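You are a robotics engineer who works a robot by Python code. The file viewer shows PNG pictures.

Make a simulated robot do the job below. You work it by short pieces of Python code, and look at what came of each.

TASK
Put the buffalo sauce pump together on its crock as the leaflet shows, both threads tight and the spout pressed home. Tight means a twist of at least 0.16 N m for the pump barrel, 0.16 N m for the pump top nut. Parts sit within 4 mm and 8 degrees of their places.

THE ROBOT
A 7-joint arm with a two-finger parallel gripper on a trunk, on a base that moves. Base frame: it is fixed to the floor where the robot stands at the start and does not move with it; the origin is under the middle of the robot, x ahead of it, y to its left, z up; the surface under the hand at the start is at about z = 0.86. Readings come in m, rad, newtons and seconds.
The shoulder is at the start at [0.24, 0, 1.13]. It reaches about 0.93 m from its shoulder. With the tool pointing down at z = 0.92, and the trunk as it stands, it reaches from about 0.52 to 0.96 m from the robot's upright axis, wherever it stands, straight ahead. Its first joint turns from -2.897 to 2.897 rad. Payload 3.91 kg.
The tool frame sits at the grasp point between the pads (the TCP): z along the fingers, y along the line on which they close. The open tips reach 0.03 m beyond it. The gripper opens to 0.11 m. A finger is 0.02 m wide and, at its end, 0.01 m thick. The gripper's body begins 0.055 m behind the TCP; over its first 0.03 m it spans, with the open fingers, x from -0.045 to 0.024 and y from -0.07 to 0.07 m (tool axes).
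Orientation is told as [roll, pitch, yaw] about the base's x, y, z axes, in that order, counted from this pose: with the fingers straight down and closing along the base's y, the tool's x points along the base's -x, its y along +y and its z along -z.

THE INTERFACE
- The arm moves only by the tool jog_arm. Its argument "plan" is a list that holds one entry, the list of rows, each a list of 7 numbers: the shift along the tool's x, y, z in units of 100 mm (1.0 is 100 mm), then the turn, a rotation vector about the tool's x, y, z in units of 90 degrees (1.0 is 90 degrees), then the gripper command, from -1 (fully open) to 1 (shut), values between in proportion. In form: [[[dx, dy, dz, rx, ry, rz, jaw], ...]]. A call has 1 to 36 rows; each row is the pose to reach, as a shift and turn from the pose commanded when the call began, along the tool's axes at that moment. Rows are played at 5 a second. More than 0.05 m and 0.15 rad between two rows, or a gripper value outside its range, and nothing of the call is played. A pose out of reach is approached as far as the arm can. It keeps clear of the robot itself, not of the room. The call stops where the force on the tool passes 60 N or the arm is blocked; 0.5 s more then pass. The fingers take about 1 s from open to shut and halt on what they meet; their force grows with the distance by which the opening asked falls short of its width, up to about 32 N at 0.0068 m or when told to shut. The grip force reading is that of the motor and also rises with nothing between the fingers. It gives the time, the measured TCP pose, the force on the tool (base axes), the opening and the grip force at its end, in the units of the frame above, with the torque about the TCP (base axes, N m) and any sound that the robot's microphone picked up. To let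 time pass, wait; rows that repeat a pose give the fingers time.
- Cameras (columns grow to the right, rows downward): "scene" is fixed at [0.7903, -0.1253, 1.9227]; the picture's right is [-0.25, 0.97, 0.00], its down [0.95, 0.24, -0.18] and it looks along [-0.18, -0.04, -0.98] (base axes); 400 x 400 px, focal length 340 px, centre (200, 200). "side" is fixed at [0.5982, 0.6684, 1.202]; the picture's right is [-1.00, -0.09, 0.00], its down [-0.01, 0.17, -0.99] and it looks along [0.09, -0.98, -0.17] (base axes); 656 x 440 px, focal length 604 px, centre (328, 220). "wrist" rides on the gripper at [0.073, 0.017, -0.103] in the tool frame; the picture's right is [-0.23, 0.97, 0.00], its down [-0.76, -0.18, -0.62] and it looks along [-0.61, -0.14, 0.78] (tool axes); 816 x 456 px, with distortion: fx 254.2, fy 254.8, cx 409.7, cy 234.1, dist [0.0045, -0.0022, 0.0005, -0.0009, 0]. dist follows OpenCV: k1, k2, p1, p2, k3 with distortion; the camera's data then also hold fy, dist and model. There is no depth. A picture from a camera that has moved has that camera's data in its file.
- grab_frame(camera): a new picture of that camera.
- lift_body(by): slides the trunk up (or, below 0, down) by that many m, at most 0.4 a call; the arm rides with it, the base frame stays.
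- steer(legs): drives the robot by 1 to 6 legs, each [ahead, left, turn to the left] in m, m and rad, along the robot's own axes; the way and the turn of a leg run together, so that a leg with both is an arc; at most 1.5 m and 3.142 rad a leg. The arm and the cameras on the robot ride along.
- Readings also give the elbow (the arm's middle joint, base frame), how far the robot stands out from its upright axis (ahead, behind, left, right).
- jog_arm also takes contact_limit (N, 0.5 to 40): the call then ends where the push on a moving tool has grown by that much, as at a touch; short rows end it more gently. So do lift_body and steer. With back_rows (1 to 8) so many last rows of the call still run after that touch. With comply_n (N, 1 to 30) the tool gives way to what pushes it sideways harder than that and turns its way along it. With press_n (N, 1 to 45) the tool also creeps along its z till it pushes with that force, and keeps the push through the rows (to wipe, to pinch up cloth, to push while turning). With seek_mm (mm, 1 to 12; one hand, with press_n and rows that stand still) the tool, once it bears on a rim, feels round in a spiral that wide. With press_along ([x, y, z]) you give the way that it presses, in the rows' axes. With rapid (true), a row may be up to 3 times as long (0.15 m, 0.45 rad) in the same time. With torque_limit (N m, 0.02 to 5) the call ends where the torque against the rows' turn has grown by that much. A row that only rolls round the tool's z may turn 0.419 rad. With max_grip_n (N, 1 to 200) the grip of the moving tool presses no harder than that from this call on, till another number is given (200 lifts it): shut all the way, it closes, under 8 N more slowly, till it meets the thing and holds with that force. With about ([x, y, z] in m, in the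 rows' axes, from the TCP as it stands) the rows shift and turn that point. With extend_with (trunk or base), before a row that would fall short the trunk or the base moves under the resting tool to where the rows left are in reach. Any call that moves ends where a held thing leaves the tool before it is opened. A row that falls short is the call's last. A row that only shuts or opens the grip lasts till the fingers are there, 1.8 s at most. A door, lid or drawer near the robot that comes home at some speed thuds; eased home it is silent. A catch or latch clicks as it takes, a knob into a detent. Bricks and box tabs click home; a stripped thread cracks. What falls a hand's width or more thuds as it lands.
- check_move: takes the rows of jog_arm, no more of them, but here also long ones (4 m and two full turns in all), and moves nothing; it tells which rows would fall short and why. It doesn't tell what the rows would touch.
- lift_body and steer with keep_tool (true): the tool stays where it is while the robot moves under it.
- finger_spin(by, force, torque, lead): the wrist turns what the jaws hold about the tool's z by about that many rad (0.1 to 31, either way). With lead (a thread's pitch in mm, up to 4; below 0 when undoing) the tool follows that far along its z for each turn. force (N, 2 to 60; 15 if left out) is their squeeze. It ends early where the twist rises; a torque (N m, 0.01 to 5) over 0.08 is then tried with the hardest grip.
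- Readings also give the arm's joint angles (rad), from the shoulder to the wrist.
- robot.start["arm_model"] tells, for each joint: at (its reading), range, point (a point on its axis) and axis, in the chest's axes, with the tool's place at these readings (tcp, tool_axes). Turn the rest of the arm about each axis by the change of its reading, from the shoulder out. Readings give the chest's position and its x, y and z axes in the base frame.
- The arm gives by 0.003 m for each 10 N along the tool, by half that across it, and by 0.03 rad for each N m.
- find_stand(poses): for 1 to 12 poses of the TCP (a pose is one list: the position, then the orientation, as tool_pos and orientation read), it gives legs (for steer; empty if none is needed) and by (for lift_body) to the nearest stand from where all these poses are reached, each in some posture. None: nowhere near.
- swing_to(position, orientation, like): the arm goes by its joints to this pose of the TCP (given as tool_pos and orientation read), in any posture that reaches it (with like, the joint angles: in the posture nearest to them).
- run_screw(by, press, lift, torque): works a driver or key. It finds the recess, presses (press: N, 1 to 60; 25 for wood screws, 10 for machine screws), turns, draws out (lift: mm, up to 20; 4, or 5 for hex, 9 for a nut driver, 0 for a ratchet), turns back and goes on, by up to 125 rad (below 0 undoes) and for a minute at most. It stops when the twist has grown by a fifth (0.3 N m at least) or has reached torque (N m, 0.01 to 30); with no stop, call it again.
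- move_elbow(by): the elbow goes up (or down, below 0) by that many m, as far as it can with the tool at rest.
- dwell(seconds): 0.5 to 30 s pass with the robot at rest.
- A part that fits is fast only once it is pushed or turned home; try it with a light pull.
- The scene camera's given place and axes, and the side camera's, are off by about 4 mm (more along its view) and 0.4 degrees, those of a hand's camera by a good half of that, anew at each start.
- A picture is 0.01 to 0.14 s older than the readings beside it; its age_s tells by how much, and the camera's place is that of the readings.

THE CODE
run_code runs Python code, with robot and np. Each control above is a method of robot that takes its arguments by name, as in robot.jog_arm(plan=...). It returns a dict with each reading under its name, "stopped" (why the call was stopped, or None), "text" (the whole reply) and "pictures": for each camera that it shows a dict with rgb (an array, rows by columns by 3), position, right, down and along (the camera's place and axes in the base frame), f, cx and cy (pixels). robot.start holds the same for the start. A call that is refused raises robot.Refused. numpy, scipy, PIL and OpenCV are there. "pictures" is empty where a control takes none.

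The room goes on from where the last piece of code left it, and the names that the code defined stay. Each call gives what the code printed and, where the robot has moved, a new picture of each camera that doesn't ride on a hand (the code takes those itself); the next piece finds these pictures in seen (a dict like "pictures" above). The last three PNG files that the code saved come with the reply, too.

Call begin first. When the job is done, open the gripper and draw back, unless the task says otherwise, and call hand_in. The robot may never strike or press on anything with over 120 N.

Request:
begin()

```text
The code runs in /workdir/runs/start0.
time: 0.0
tool_pos: [0.3938, -0.3874, 1.168]
orientation: [-0.001, -0.001, -0.002]
wrist_force: [-0.1, 0.1, -0.2]
torque: [0.0, 0.0, 0.03]
gripper_width: 0.1102
finger_force: 0.1
joint angles: [0.178, 1.887, 1.143, 1.88, 1.122, 1.855, 0.948]
elbow: [0.5645, -0.0907, 1.2562]
trunk travel left (down, up): [-0.645, 0.037]
robot x, y, heading: [0.0027, -0.0008, -0.0]
stands out: [0.64, 0.34, 0.34, 0.457]
chest position: [0.1401, 0.0006, 1.1297]
chest axes: [[1.0, 0.0, 0.0], [0.0, 1.0, 0.0], [0.0, 0.0, 1.0]]
at 0 s; pictures: scene, side
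```

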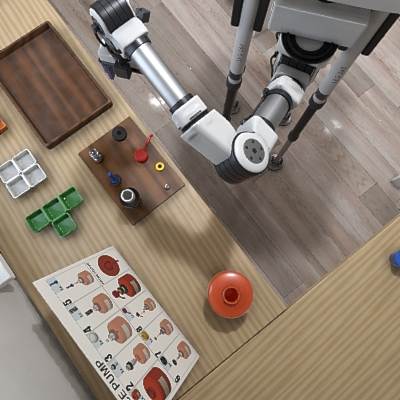

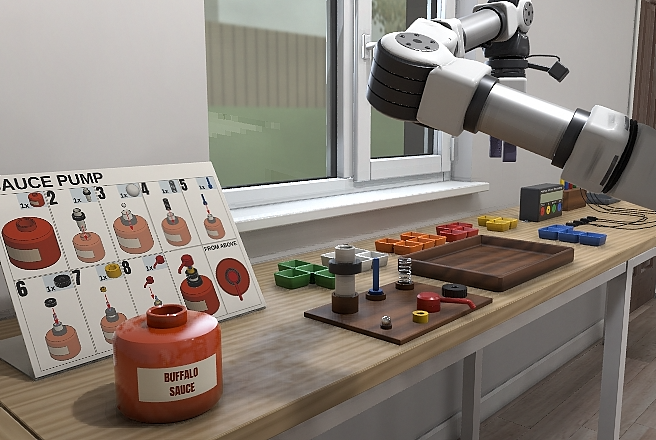

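```python
from PIL import Image
import cv2, json
print({k:(v if k not in('pictures',) else list(v.keys())) for k,v in robot.start.items()})
def save(img,name,scale=1,crop=None):
    a=img if crop is None else img[crop[1]:crop[3],crop[0]:crop[2]]
    im=Image.fromarray(a)
    if scale!=1: im=im.resize((int(im.width*scale),int(im.height*scale)),Image.LANCZOS)
    im.save(name)
P=robot.start['pictures']
save(P['side']['rgb'],'a.png',4,(0,150,280,390))
save(P['side']['rgb'],'b.png',5,(290,220,510,360))
r=robot.grab_frame(camera='wrist')
print({k:v for k,v in r['pictures']['wrist'].items() if k!='rgb'})
save(r['pictures']['wrist']['rgb'],'c.png',1.5)
```

```text
{'stopped': None, 'text': 'time: 0.0\ntool_pos: [0.3938, -0.3874, 1.168]\norientation: [-0.001, -0.001, -0.002]\nwrist_force: [-0.1, 0.1, -0.2]\ntorque: [0.0, 0.0, 0.03]\ngripper_width: 0.1102\nfinger_force: 0.1\njoint angles: [0.178, 1.887, 1.143, 1.88, 1.122, 1.855, 0.948]\nelbow: [0.5645, -0.0907, 1.2562]\ntrunk travel left (down, up): [-0.645, 0.037]\nrobot x, y, heading: [0.0027, -0.0008, -0.0]\nstands out: [0.64, 0.34, 0.34, 0.457]\nchest position: [0.1401, 0.0006, 1.1297]\nchest axes: [[1.0, 0.0, 0.0], [0.0, 1.0, 0.0], [0.0, 0.0, 1.0]]', 'time': 0.0, 'tool_pos': [0.3938, -0.3874, 1.168], 'orientation': [-0.001, -0.001, -0.002], 'wrist_force': [-0.1, 0.1, -0.2], 'torque': [0.0, 0.0, 0.03], 'gripper_width': 0.1102, 'finger_force': 0.1, 'joint angles': [0.178, 1.887, 1.143, 1.88, 1.122, 1.855, 0.948], 'elbow': [0.5645, -0.0907, 1.2562], 'trunk travel left (down, up)': [-0.645, 0.037], 'robot x, y, heading': [0.0027, -0.0008, -0.0], 'stands out': [0.64, 0.34, 0.34, 0.457], 'chest position': [0.1401, 0.0006, 1.1297], 'chest axes': [[1.0, 0.0, 0.0], [0.0, 1.0, 0.0], [0.0, 0.0, 1.0]], 'pictures': ['scene', 'wrist', 'side'],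 'arm_model': {'at': [0.17872, 1.88705, 1.14267, 1.88007, 1.1219, 1.85563, 0.94841], 'range': [[-2.86234, 2.86234], [-1.15192, 2.16421], [-2.56563, 2.56563], [0.03491, 2.56563], [-2.86234, 2.86234], [-2.00713, 2.00713], [-3.00197, 3.00197]], 'point': [[0.1, 0.0, 0.1], [0.1, 0.0, 0.0], [0.201, -0.0182, 0.0336], [0.4265, -0.0916, 0.1259], [0.3904, -0.1964, 0.1729], [0.2533, -0.3873, 0.2418], [0.2533, -0.3873, 0.1718]], 'axis': [[0.0, 0.0, -1.0], [-0.1778, -0.9841, 0.0], [0.9353, -0.169, 0.311], [0.2046, -0.4588, -0.8647], [-0.5597, -0.7795, 0.2812], [0.8123, -0.5833, -0.0001], [-0.0002, -0.0001, -1.0]], 'slides': [False, False, False, False, False, False, False], 'tcp': [0.2533, -0.3873, 0.0368], 'tool_axes': [[-1.0, 0.0004, 0.0002], [0.0004, 1.0, -0.0001], [-0.0002, -0.0001, -1.0]]}}
{'position': array([ 0.3201, -0.3709,  1.2693]), 'right': array([ 2.275e-01,  9.738e-01, -9.000e-04]), 'down': array([ 0.7619, -0.1774,  0.6229]), 'along': array([ 0.6065, -0.1425, -0.7822]), 'f': 254.2, 'cx': 409.7, 'cy': 234.1, 'fy': 254.8, 'dist': array([ 0.0045, -0.0022,  0.0005, -0.0009,  0.    ]), 'model': 'radial', 'age_s': 0.034}
at 0 s; pictures: a.png, b.png, c.png
```

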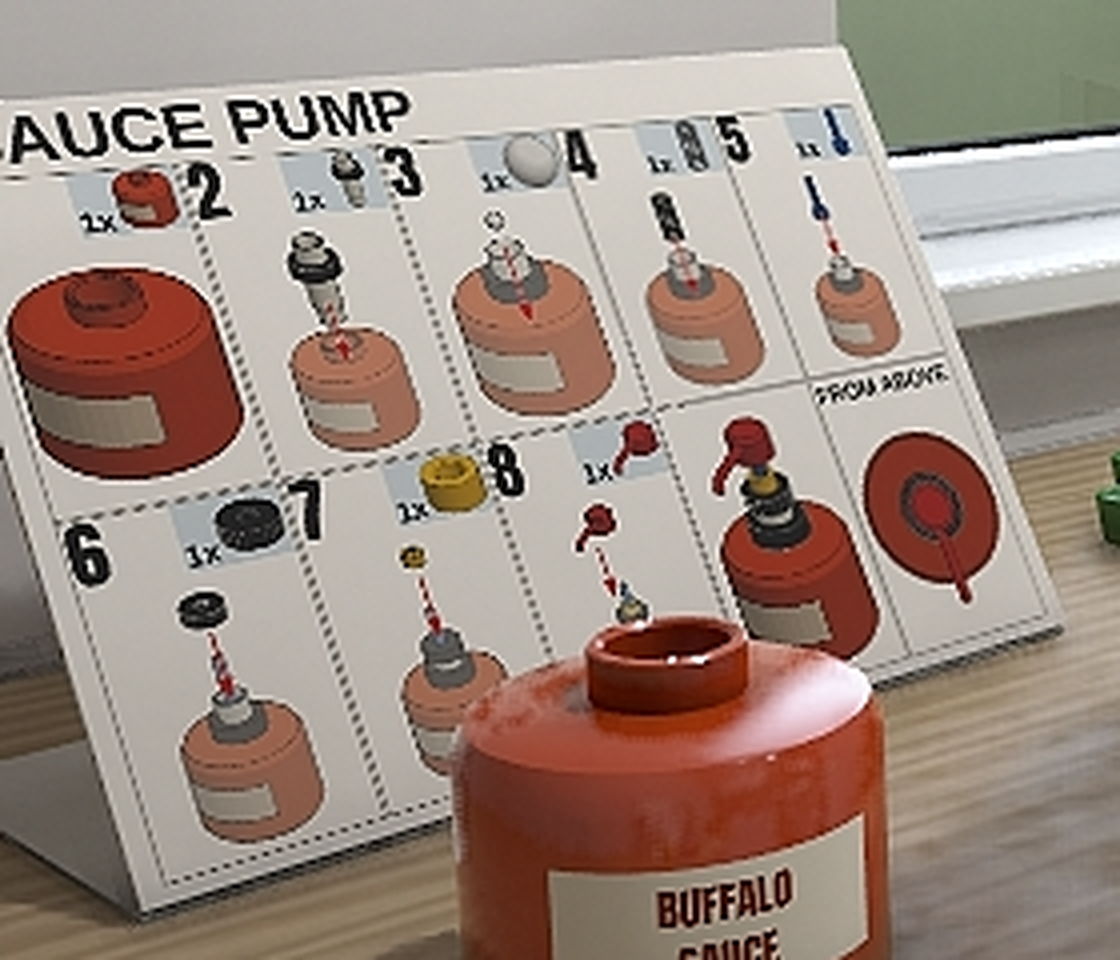

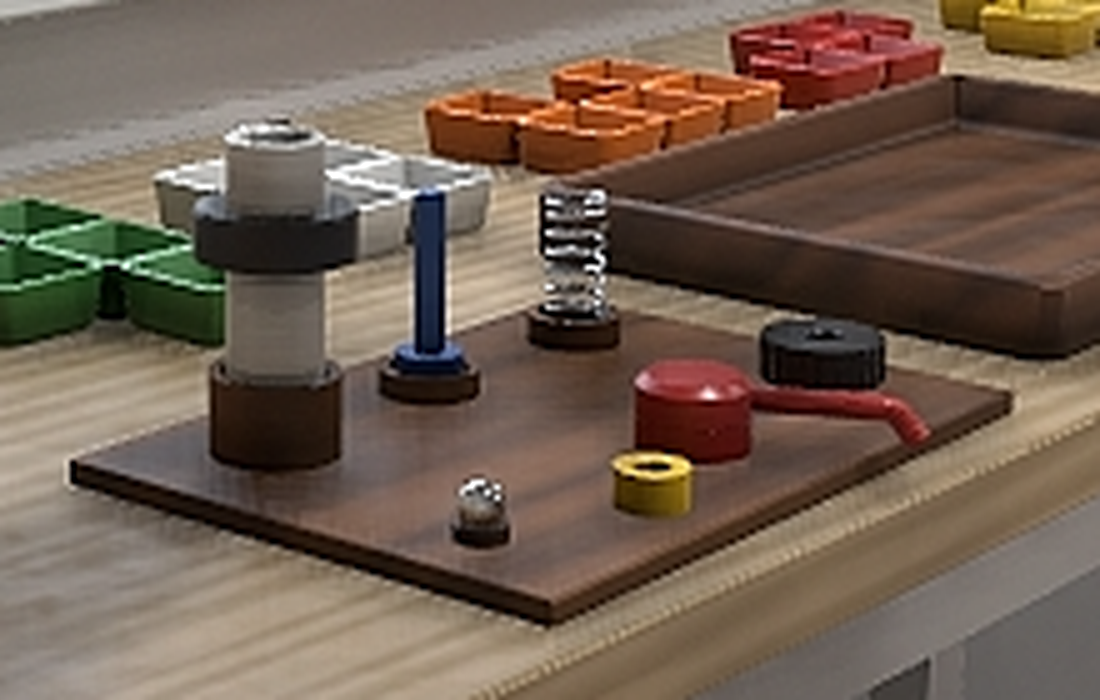

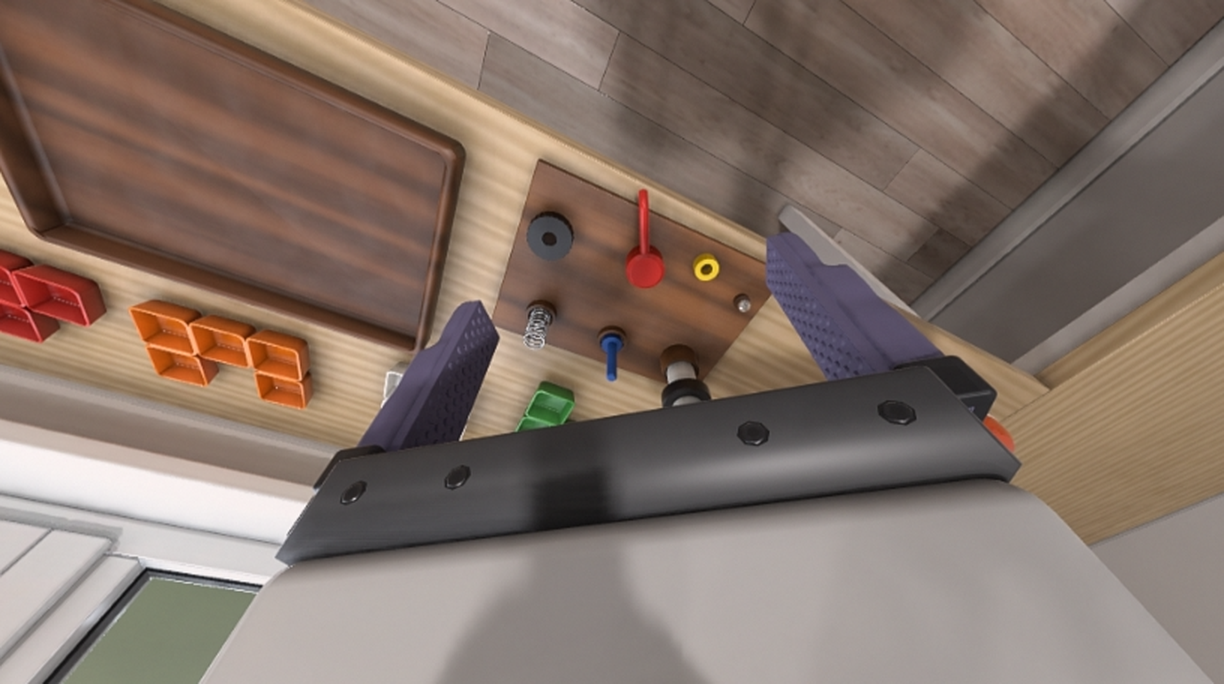

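```python
from scipy.spatial.transform import Rotation as Rot
np.set_printoptions(precision=4,suppress=True,linewidth=150)
R0=np.diag([-1.,1,-1])
def RfromO(o): return Rot.from_euler('xyz',o).as_matrix()@R0
def OfromR(R): return Rot.from_matrix(R@R0.T).as_euler('xyz')
def Kof(c): return np.array([[c['f'],0,c['cx']],[0,c.get('fy',c['f']),c['cy']],[0,0,1.]])
def Rc(c):
    M=np.array([c['right'],c['down'],c['along']],float)
    u,s,vt=np.linalg.svd(M); return u@vt
def ray(c,uv):
    d=c.get('dist',None)
    p=cv2.undistortPoints(np.array([[uv]],float),Kof(c),np.zeros(5) if d is None else np.array(d,float))[0,0]
    v=Rc(c).T@np.array([p[0],p[1],1]); return np.array(c['position'],float),v/np.linalg.norm(v)
def onz(c,uv,z):
    o,v=ray(c,uv); return o+v*(z-o[2])/v[2]
def proj(c,X):
    X=np.atleast_2d(np.array(X,float)); d=c.get('dist',None)
    Y=(X-np.array(c['position']))@Rc(c).T
    p,_=cv2.projectPoints(Y,np.zeros(3),np.zeros(3),Kof(c),np.zeros(5) if d is None else np.array(d,float))
    return p[:,0,:].squeeze()
def tri(obs):
    A=np.zeros((3,3));b=np.zeros(3)
    for c,uv in obs:
        o,v=ray(c,uv);M=np.eye(3)-np.outer(v,v);A+=M;b+=M@o
    X=np.linalg.solve(A,b)
    return X,[np.round(proj(c,X)-np.array(uv),1) for c,uv in obs]
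S0=P['scene'];D0=P['side'];W0=r['pictures']['wrist']
for n in('scene','side'): print({k:v for k,v in P[n].items() if k!='rgb'})
save(S0['rgb'],'a.png',7,(65,100,205,240))
save(S0['rgb'],'b.png',5,(20,230,280,400))
save(W0['rgb'],'c.png',5,(310,90,540,290))
```

```text
{'position': array([ 0.7903, -0.1253,  1.9227]), 'right': array([-0.2459,  0.9693,  0.    ]), 'down': array([ 0.9533,  0.2418, -0.1812]), 'along': array([-0.1756, -0.0446, -0.9835]), 'f': 339.9, 'cx': 200.0, 'cy': 200.0, 'age_s': 0.075}
{'position': array([0.5982, 0.6684, 1.202 ]), 'right': array([-0.996 , -0.0896,  0.    ]), 'down': array([-0.0149,  0.1658, -0.9861]), 'along': array([ 0.0884, -0.9821, -0.1664]), 'f': 604.4, 'cx': 328.0, 'cy': 220.0, 'age_s': 0.12}
at 0 s; pictures: a.png, b.png, c.png
```

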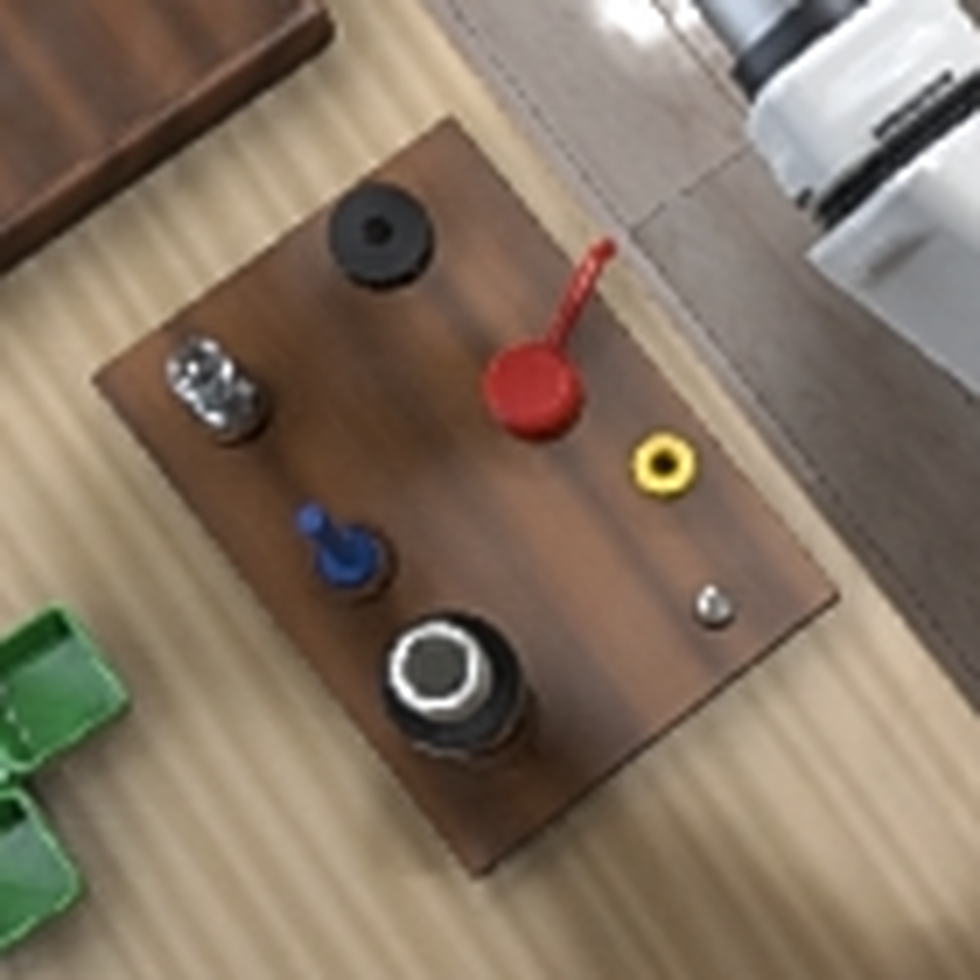

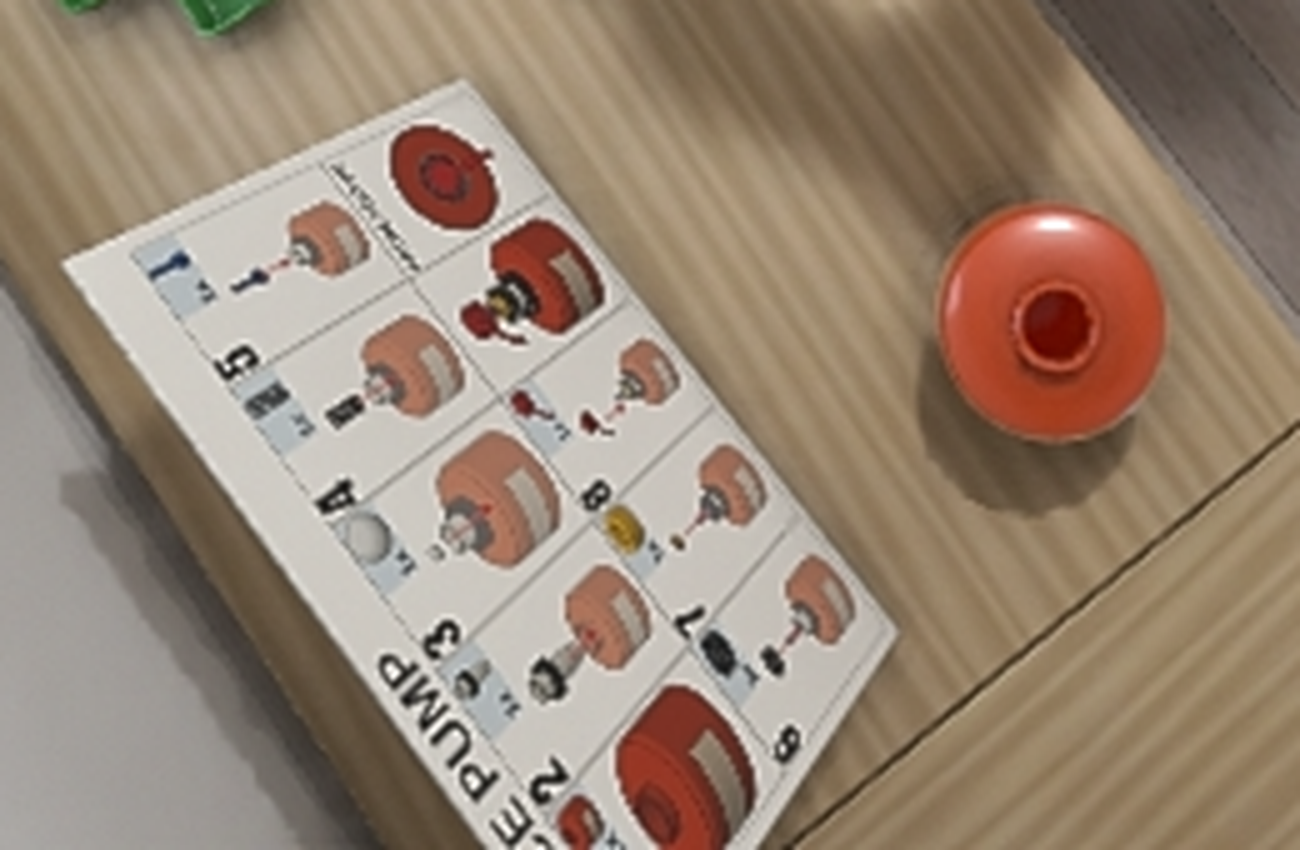

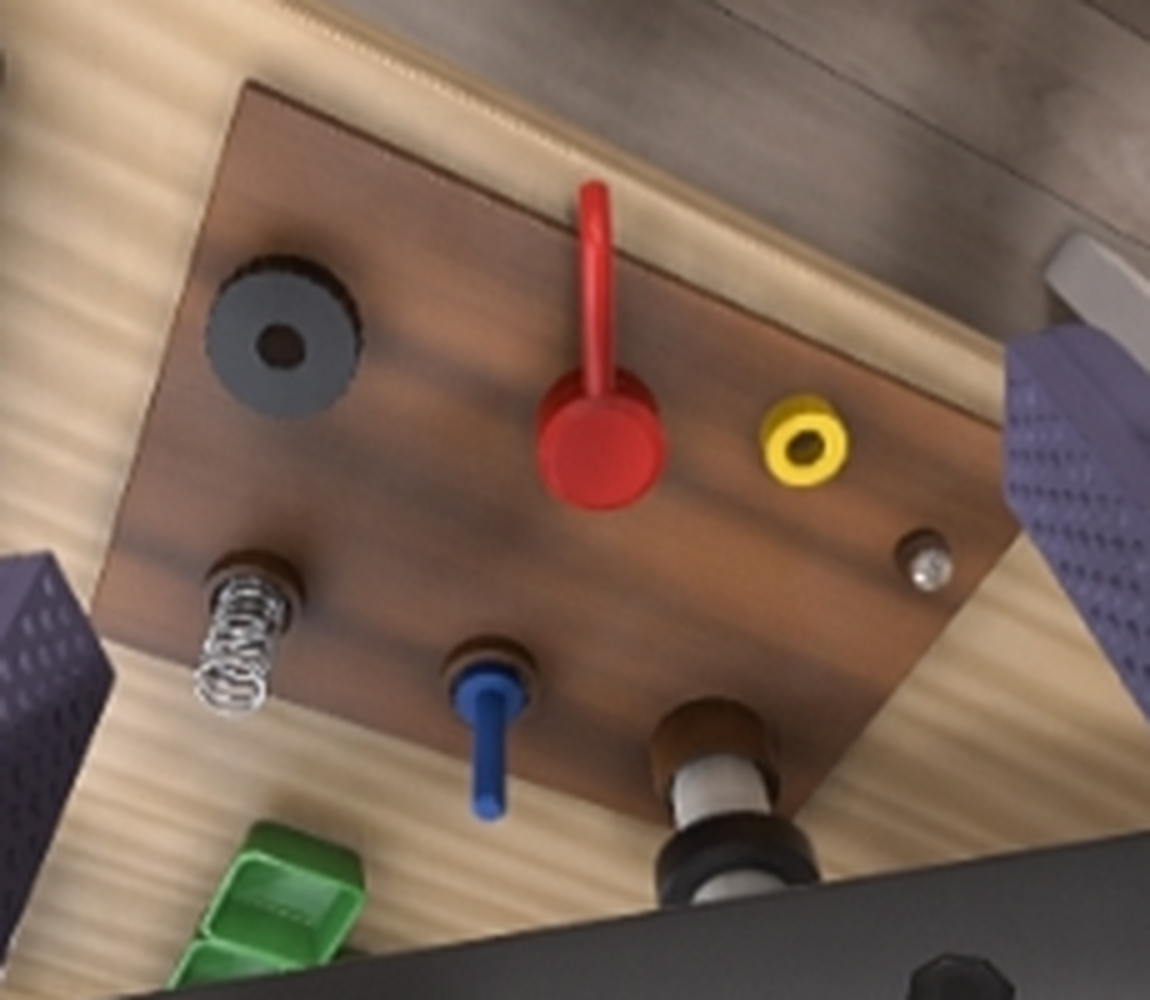

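```python
def cp(x0,y0,s): return lambda X,Y:(x0+X/s,y0+Y/s)
s_=cp(65,100,7); d_=cp(290,220,5); w_=cp(310,90,5); s2=cp(20,230,5); d2=cp(0,150,4)
obs={'nut':[(S0,s_(378,230)),(D0,d_(823,333)),(W0,w_(281,346))],
'yellow':[(S0,s_(664,463)),(D0,d_(653,466)),(W0,w_(804,448))],
'ball':[(S0,s_(713,603)),(D0,d_(481,499)),(W0,w_(929,568))],
'spout':[(S0,s_(529,385)),(D0,d_(692,373)),(W0,w_(600,460))],
'piston':[(S0,s_(311,519)),(D0,d_(429,191)),(W0,w_(489,805))],
'spring':[(S0,s_(197,366)),(D0,d_(573,192)),(W0,w_(230,686))],
'barrel':[(S0,s_(436,667)),(D0,d_(275,134))],
'crock':[(S0,s2(1056,327)),(D0,d2(668,642))],
'bc1':[(S0,s_(450,117)),(D0,d_(1012,393)),(W0,w_(248,85))],
'bc2':[(S0,s_(840,597)),(D0,d_(552,601))],
'bc3':[(S0,s_(480,876)),(D0,d_(71,461))],
'tip':[(S0,s_(606,246)),(D0,d_(917,435)),(W0,w_(594,190))],
'leafBR':[(S0,s2(463,81)),(D0,d2(1062,625))],
'leafTR':[(S0,s2(63,263)),(D0,d2(843,45))],
'leafBL':[(S0,s2(897,630)),(D0,d2(143,912))],
}
est={}
for k,o in obs.items():
    X,e=tri(o); est[k]=X; print(k,X,e)
```

```text
nut [ 0.4566 -0.4766  0.8826] [array([0.9, 0.6]), array([-0.2, -0.6]), array([-2. , -0.3])]
yellow [ 0.5305 -0.3191  0.8799] [array([1.1, 0.6]), array([ 0. , -1.2]), array([-2.1, -0.3])]
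ball [ 0.5879 -0.28    0.8801] [array([1.3, 0.7]), array([ 0.3, -1.3]), array([-2.2, -0.1])]
spout [ 0.5133 -0.3857  0.8925] [array([1.1, 0.5]), array([-0.1, -0.8]), array([-2. , -0.2])]
piston [ 0.6075 -0.4454  0.9433] [array([1.2, 0.9]), array([ 0.3, -0.8]), array([-2.1, -0. ])]
spring [ 0.5506 -0.521   0.9259] [array([0.8, 0.8]), array([ 0.3, -0.5]), array([-1.5, -0. ])]
barrel [ 0.6605 -0.3708  0.9788] [array([-0.1,  0.4]), array([ 0.7, -0.1])]
crock [ 0.8559 -0.0213  0.97  ] [array([0.1, 0.7]), array([1.5, 0. ])]
bc1 [ 0.3868 -0.4657  0.8634] [array([1.2, 0.4]), array([-0.6, -0.4]), array([-2.5, -0. ])]
bc2 [ 0.5664 -0.2316  0.8621] [array([-0.,  0.]), array([ 0., -0.])]
bc3 [ 0.7312 -0.355   0.8621] [array([-0.1,  0.5]), array([ 0.9, -0.1])]
tip [ 0.4353 -0.3731  0.8757] [array([1.3, 0.6]), array([-0. , -0.8]), array([-2.7,  0.3])]
leafBR [ 0.8099 -0.4011  0.8561] [array([-0. ,  0.5]), array([ 0.8, -0.1])]
leafTR [ 0.9303 -0.4873  1.1188] [array([-0. ,  0.6]), array([0.7, 0. ])]
leafBL [ 1.055  -0.0594  0.8571] [array([0.2, 1. ]), array([2.3, 0.2])]
at 0 s; pictures: none, as the robot has not moved
```

```python
import time
ST={'jaw':-1.0,'last':robot.start}
def jawof(w): return float(np.clip(1-2*w/0.11,-1,1))
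def upd(r):
    ST['last']=r; return r
def pose():
    r=ST['last']; return np.array(r['tool_pos'],float),RfromO(r['orientation'])
def show(r=None,tag=''):
    r=r or ST['last']
    print(tag,'t',r['time'],'pos',r['tool_pos'],'ori',r['orientation'],'F',r['wrist_force'],'T',r['torque'],'w',r['gripper_width'],'gf',r['finger_force'],'stop',r['stopped'])
    ex=[l for l in r['text'].split('\n') if not any(l.startswith(k) for k in('time:','tool_pos','orientation','wrist_force','torque:','gripper_width','finger_force','joint angles','elbow','trunk travel','robot x','stands out','chest '))]
    if ex: print('    ',' | '.join(ex))
def mkrows(p,R,jaw=None,step=0.03,astep=0.12,n=None,ease=True):
    p0,Rr=pose()
    d=Rr.T@(np.array(p)-p0); rv=Rot.from_matrix(Rr.T@R).as_rotvec()
    if n is None: n=max(1,int(np.ceil(max(np.linalg.norm(d)/step,np.linalg.norm(rv)/astep))))
    j=ST['jaw'] if jaw is None else jaw
    s=np.arange(1,n+1)/n
    return [[*(d*t*10),*(rv*t/(np.pi/2)),j] for t in s]
def L(rows): return [[[float(x) for x in r] for r in rows]]
def jog(rows,**kw):
    r=robot.jog_arm(plan=L(rows),**kw); ST['jaw']=float(rows[-1][6]); return upd(r)
def goto(p,R=None,jaw=None,step=0.03,astep=0.12,verbose=True,**kw):
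    if R is None: R=pose()[1]
    while True:
        rows=mkrows(p,R,jaw,step,astep)
        r=jog(rows[:36],**kw)
        if len(rows)<=36 or r['stopped']: break
    if verbose or r['stopped']: show(r,'goto')
    return r
def Rdown(yaw_deg,pitch_deg=0): return RfromO([0,np.radians(pitch_deg),np.radians(yaw_deg)])
def chk(p,R):
    rows=mkrows(p,R,n=8); r=robot.check_move(plan=L(rows)); print(r['text'])
FR=[]
def snap(cam='wrist'):
    r=robot.grab_frame(camera=cam); c=r['pictures'][cam]
    c['tool']=pose(); c['w']=ST['last']['gripper_width']
    FR.append(c); return c
camT=np.array([0.073,0.017,-0.103])
Rl=Rdown(-37.5-8,-42); print(Rl)
pl=np.array([0.82,-0.141,1.12])-Rl@camT; print(pl)
chk(pl,Rl)
chk([0.66,-0.37,1.15],Rdown(-37.5))
print(r.keys())
```

```text
[[-0.5209  0.7133  0.469 ]
 [ 0.53    0.7009 -0.4773]
 [-0.6691  0.     -0.7431]]
[ 0.8942 -0.2408  1.0923]
every row is in reach
every row is in reach
dict_keys(['stopped', 'text', 'taken', 'pictures'])
at 0 s; pictures: scene, side
```

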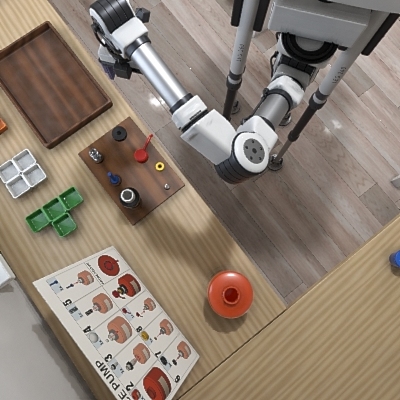

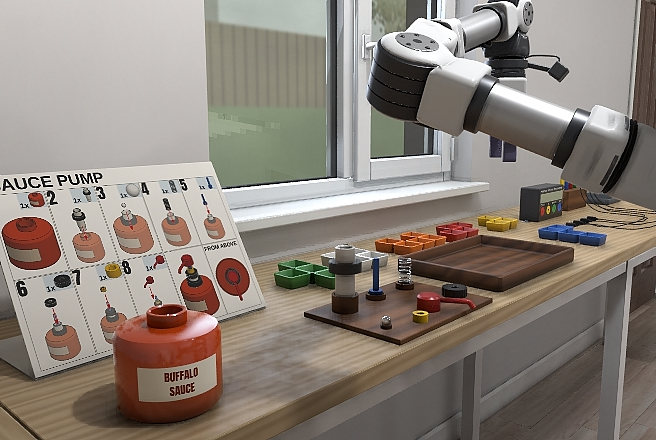

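```python
goto([0.62,-0.41,1.10],Rdown(-37.5))
c1=snap(); save(c1['rgb'],'a.png',1.7)
print(ST['last']['text'])
```

```text
goto t 2.1 pos [0.6213, -0.4108, 1.1] ori [-0.001, 0.0, -0.655] F [-0.5, 0.7, -0.8] T [0.0, 0.03, -0.01] w 0.1102 gf 0.1 stop None
     joints allow a turn about the tool's z of: [0.698, -5.236]
time: 2.1
tool_pos: [0.6213, -0.4108, 1.1]
orientation: [-0.001, 0.0, -0.655]
wrist_force: [-0.5, 0.7, -0.8]
torque: [0.0, 0.03, -0.01]
gripper_width: 0.1102
finger_force: 0.1
joint angles: [0.073, 1.813, 1.389, 1.445, 1.347, 1.775, 2.232]
elbow: [0.5861, -0.0607, 1.2249]
joints allow a turn about the tool's z of: [0.698, -5.236]
trunk travel left (down, up): [-0.645, 0.037]
robot x, y, heading: [0.0027, -0.0008, -0.0]
stands out: [0.676, 0.34, 0.34, 0.473]
chest position: [0.1396, 0.001, 1.132]
chest axes: [[1.0, 0.0, 0.0001], [0.0, 1.0, -0.0001], [-0.0001, 0.0001, 1.0]]
at 2 s; pictures: scene, side, a.png
```

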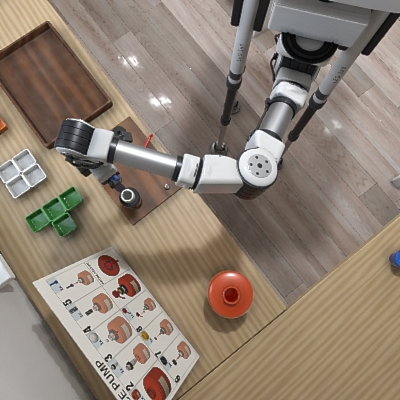

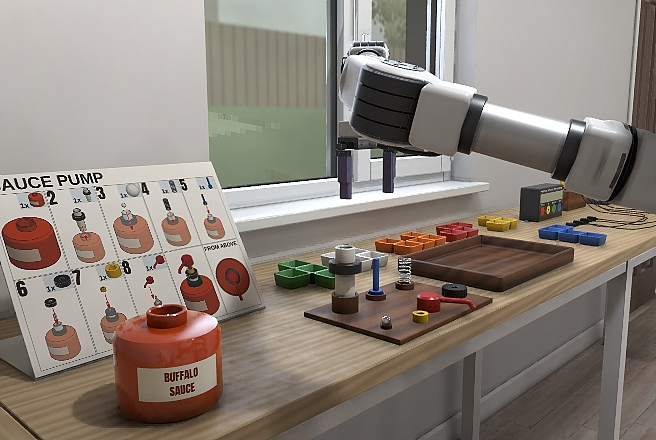

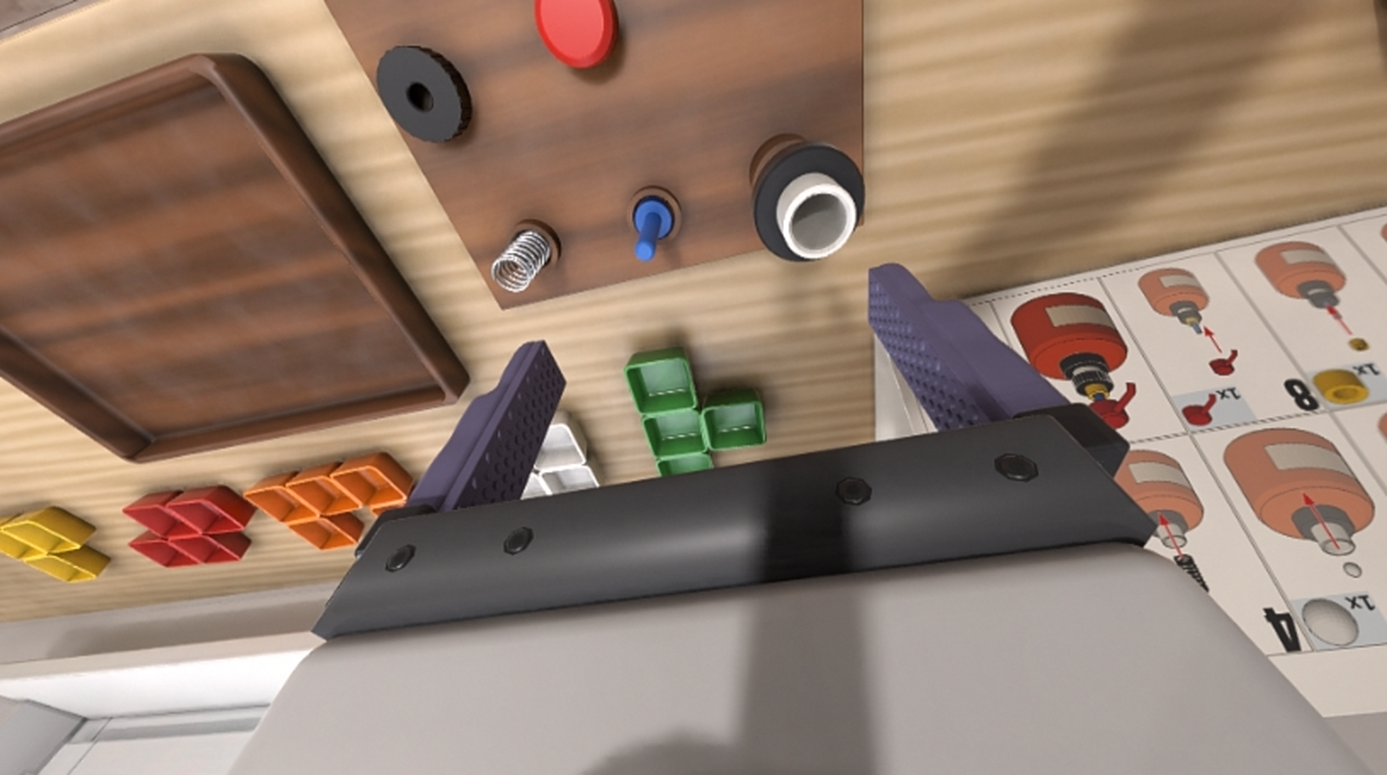

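```python
goto([0.75,-0.25,1.16],Rdown(-40,-20))
Rl=Rdown(-42,-42)
pl=np.array([0.81,-0.135,1.13])-Rl@camT; print(pl)
goto(pl,Rl)
c2=snap(); save(c2['rgb'][::-1,::-1],'a.png',2)
```

```text
goto t 4.2 pos [0.7474, -0.2484, 1.1592] ori [-0.001, -0.347, -0.7] F [-0.5, -0.8, -0.5] T [-0.03, 0.0, 0.02] w 0.1102 gf 0.0 stop None
     joints allow a turn about the tool's z of: [0.349, -5.585]
[ 0.8902 -0.2301  1.1023]
goto t 6.0 pos [0.8919, -0.2294, 1.1017] ori [0.004, -0.73, -0.729] F [0.2, 0.1, 0.1] T [-0.02, 0.0, -0.01] w 0.1102 gf 0.0 stop None
     joints allow a turn about the tool's z of: [0.175, -6.283]
at 6 s; pictures: scene, side, a.png
```

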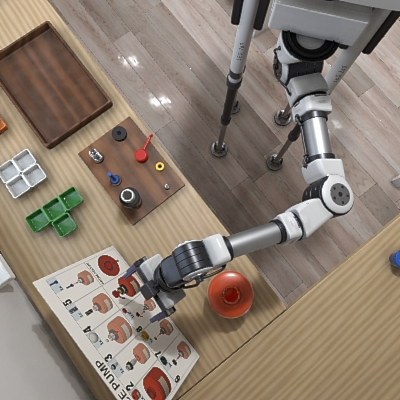

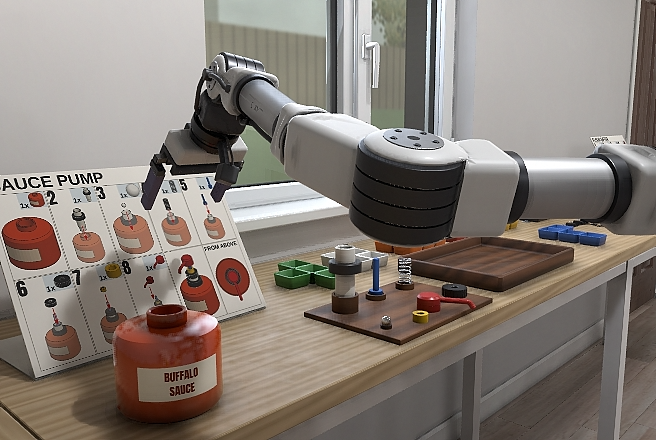

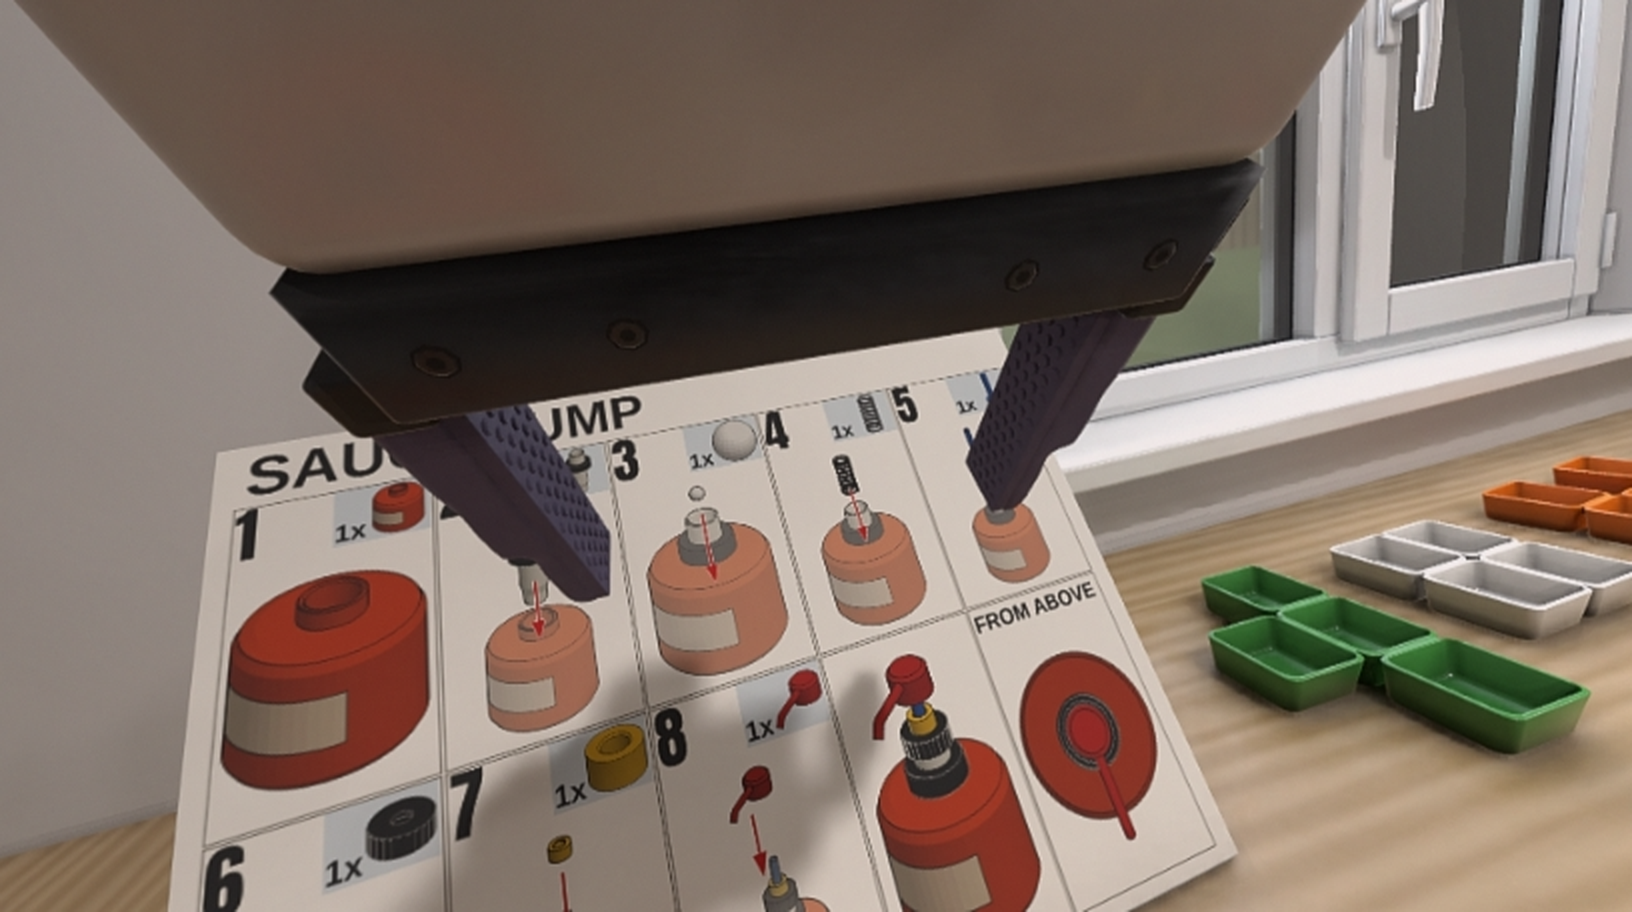

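```python
print(ST['last']['elbow'],ST['last']['joint angles'])
goto([0.835,-0.30,1.02],Rdown(-38,-42))
print(ST['last']['elbow'],ST['last']['joint angles'])
c3=snap(); save(c3['rgb'][::-1,::-1],'a.png',1.6)
BR,TR,BL=est['leafBR'],est['leafTR'],est['leafBL']
ex=(BR-BL);ey=(TR-BR);print(np.linalg.norm(ex),np.linalg.norm(ey))
def rectify(c,u0,u1,v0,v1,s=4000):
    W=int((u1-u0)*0.42*s);H=int((v1-v0)*0.30*s)
    U,V=np.meshgrid(np.linspace(u0,u1,W),np.linspace(v1,v0,H))
    X=BL+U[...,None]*ex+V[...,None]*ey
    p=proj(c,X.reshape(-1,3)).reshape(H,W,2).astype(np.float32)-0.5
    return cv2.remap(c['rgb'],p[...,0],p[...,1],cv2.INTER_CUBIC)
save(rectify(c3,0.35,1.03,-0.03,0.55,5000),'b.png')
```

```text
[0.5761, 0.1348, 1.1474] [-0.469, 1.567, 1.258, 1.484, 1.805, 1.178, 2.854]
goto t 7.4 pos [0.8331, -0.2999, 1.0214] ori [-0.001, -0.741, -0.669] F [0.1, 0.2, -0.5] T [0.03, 0.0, -0.02] w 0.1102 gf 0.1 stop None
     joints allow a turn about the tool's z of: [0.698, -6.109]
[0.5806, 0.1107, 1.1119] [-0.415, 1.491, 1.41, 1.684, 2.061, 1.126, 2.489]
0.4205202286776672 0.30157121877533505
at 7 s; pictures: scene, side, a.png, b.png
```

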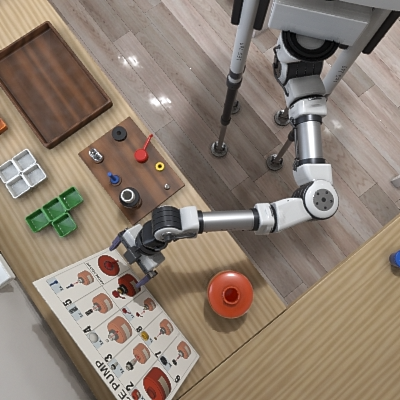

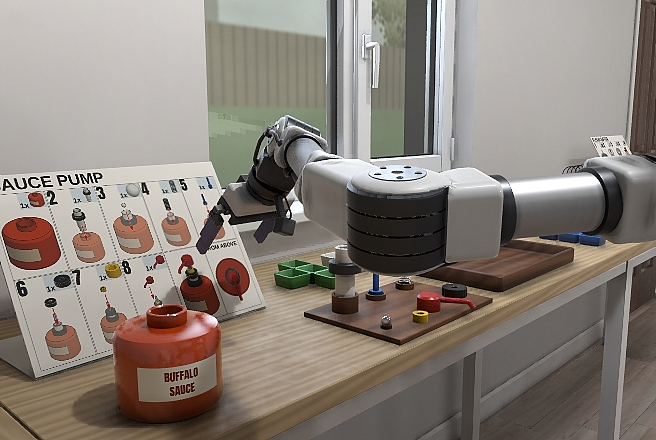

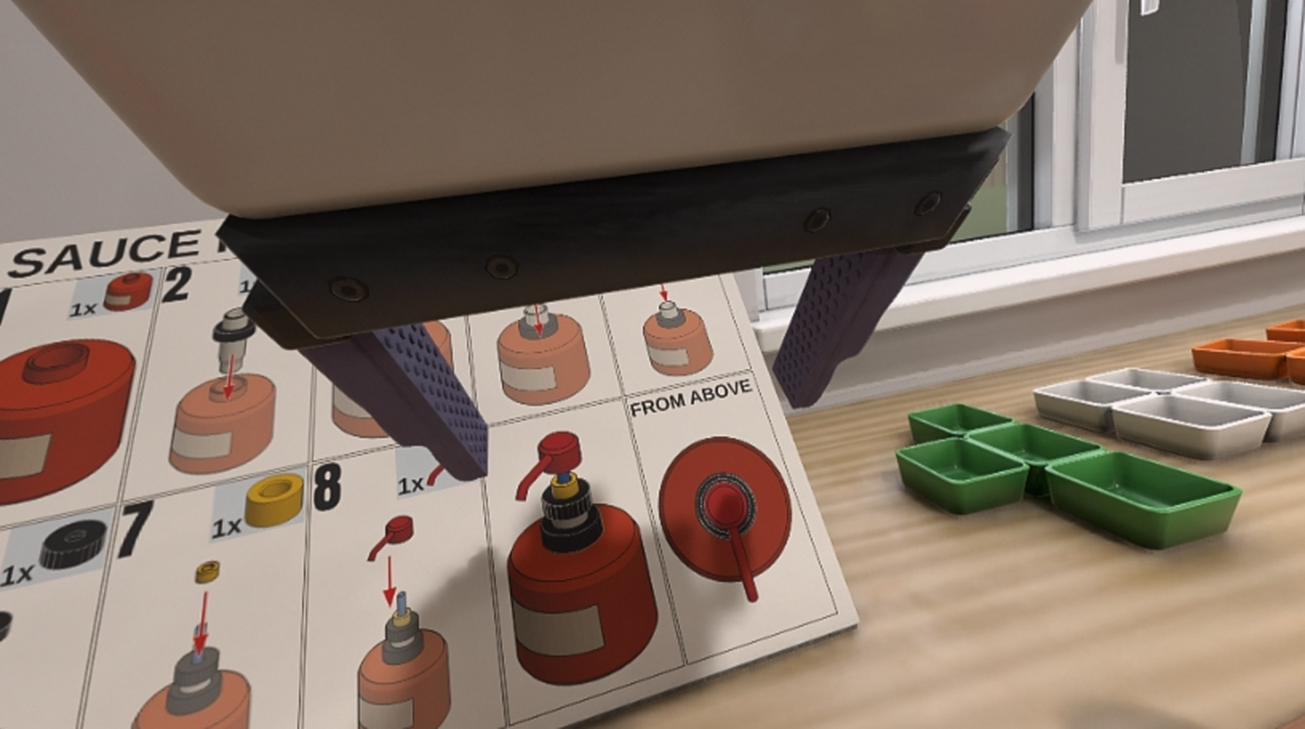

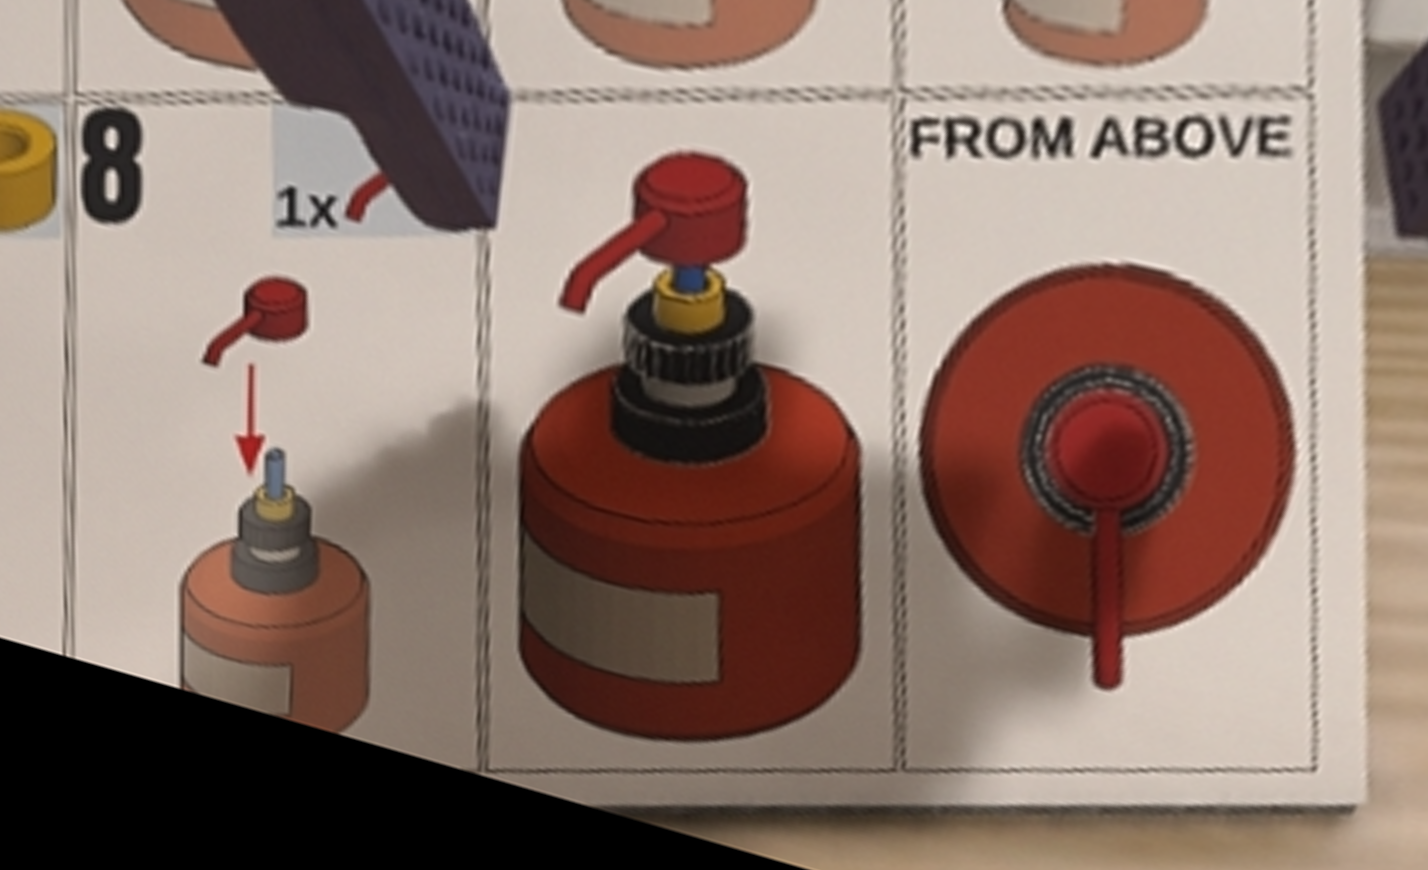

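```python
goto([0.75,-0.26,1.13],Rdown(-37.5,-20),verbose=False)
V={}
ctr=np.array([0.565,-0.40])
def viewpose(ctr,yaw,z,back=0.0):
    R=Rdown(yaw); p=np.array([ctr[0],ctr[1],z])+R[:,0]*back; return p,R
for i,(yaw,z) in enumerate([(-37.5,1.04),(52.5,1.04),(142.5,1.04)]):
    p,R=viewpose(ctr,yaw,z,0.0)
    if i==0: goto([p[0],p[1],1.12],R,verbose=False)
    goto(p,R); robot.dwell(seconds=0.5); upd(robot.dwell(seconds=0.5))
    V[i]=snap(); save(V[i]['rgb'],'abc'[i]+'.png',2,(100,0,700,300))
    print(ST['last']['elbow'],ST['last']['joint angles'])
```

```text
goto t 12.0 pos [0.5631, -0.401, 1.0385] ori [-0.005, 0.001, -0.656] F [-1.2, 0.4, 0.4] T [0.0, 0.02, 0.02] w 0.1102 gf 0.1 stop None
     joints allow a turn about the tool's z of: [0.873, -5.061]
[0.5923, -0.042, 1.1911] [0.021, 1.735, 1.422, 1.703, 1.386, 1.688, 2.049]
goto t 16.3 pos [0.5667, -0.3987, 1.0383] ori [0.002, -0.005, 0.915] F [0.1, 0.0, -0.7] T [-0.03, -0.04, -0.05] w 0.1102 gf 0.0 stop None
     joints allow a turn about the tool's z of: [2.443, -3.491]
[0.5874, -0.037, 1.2224] [0.01, 1.824, 1.503, 1.703, 1.312, 1.607, 0.501]
goto t 20.4 pos [0.5634, -0.4002, 1.041] ori [0.006, 0.0, 2.495] F [-0.7, 0.0, 0.0] T [-0.01, 0.01, 0.0] w 0.1102 gf 0.1 stop None
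     joints allow a turn about the tool's z of: [4.014, -1.92]
[0.5798, -0.034, 1.2509] [0.007, 1.911, 1.569, 1.703, 1.229, 1.524, -1.052]
at 21 s; pictures: scene, side, a.png, b.png, c.png
```

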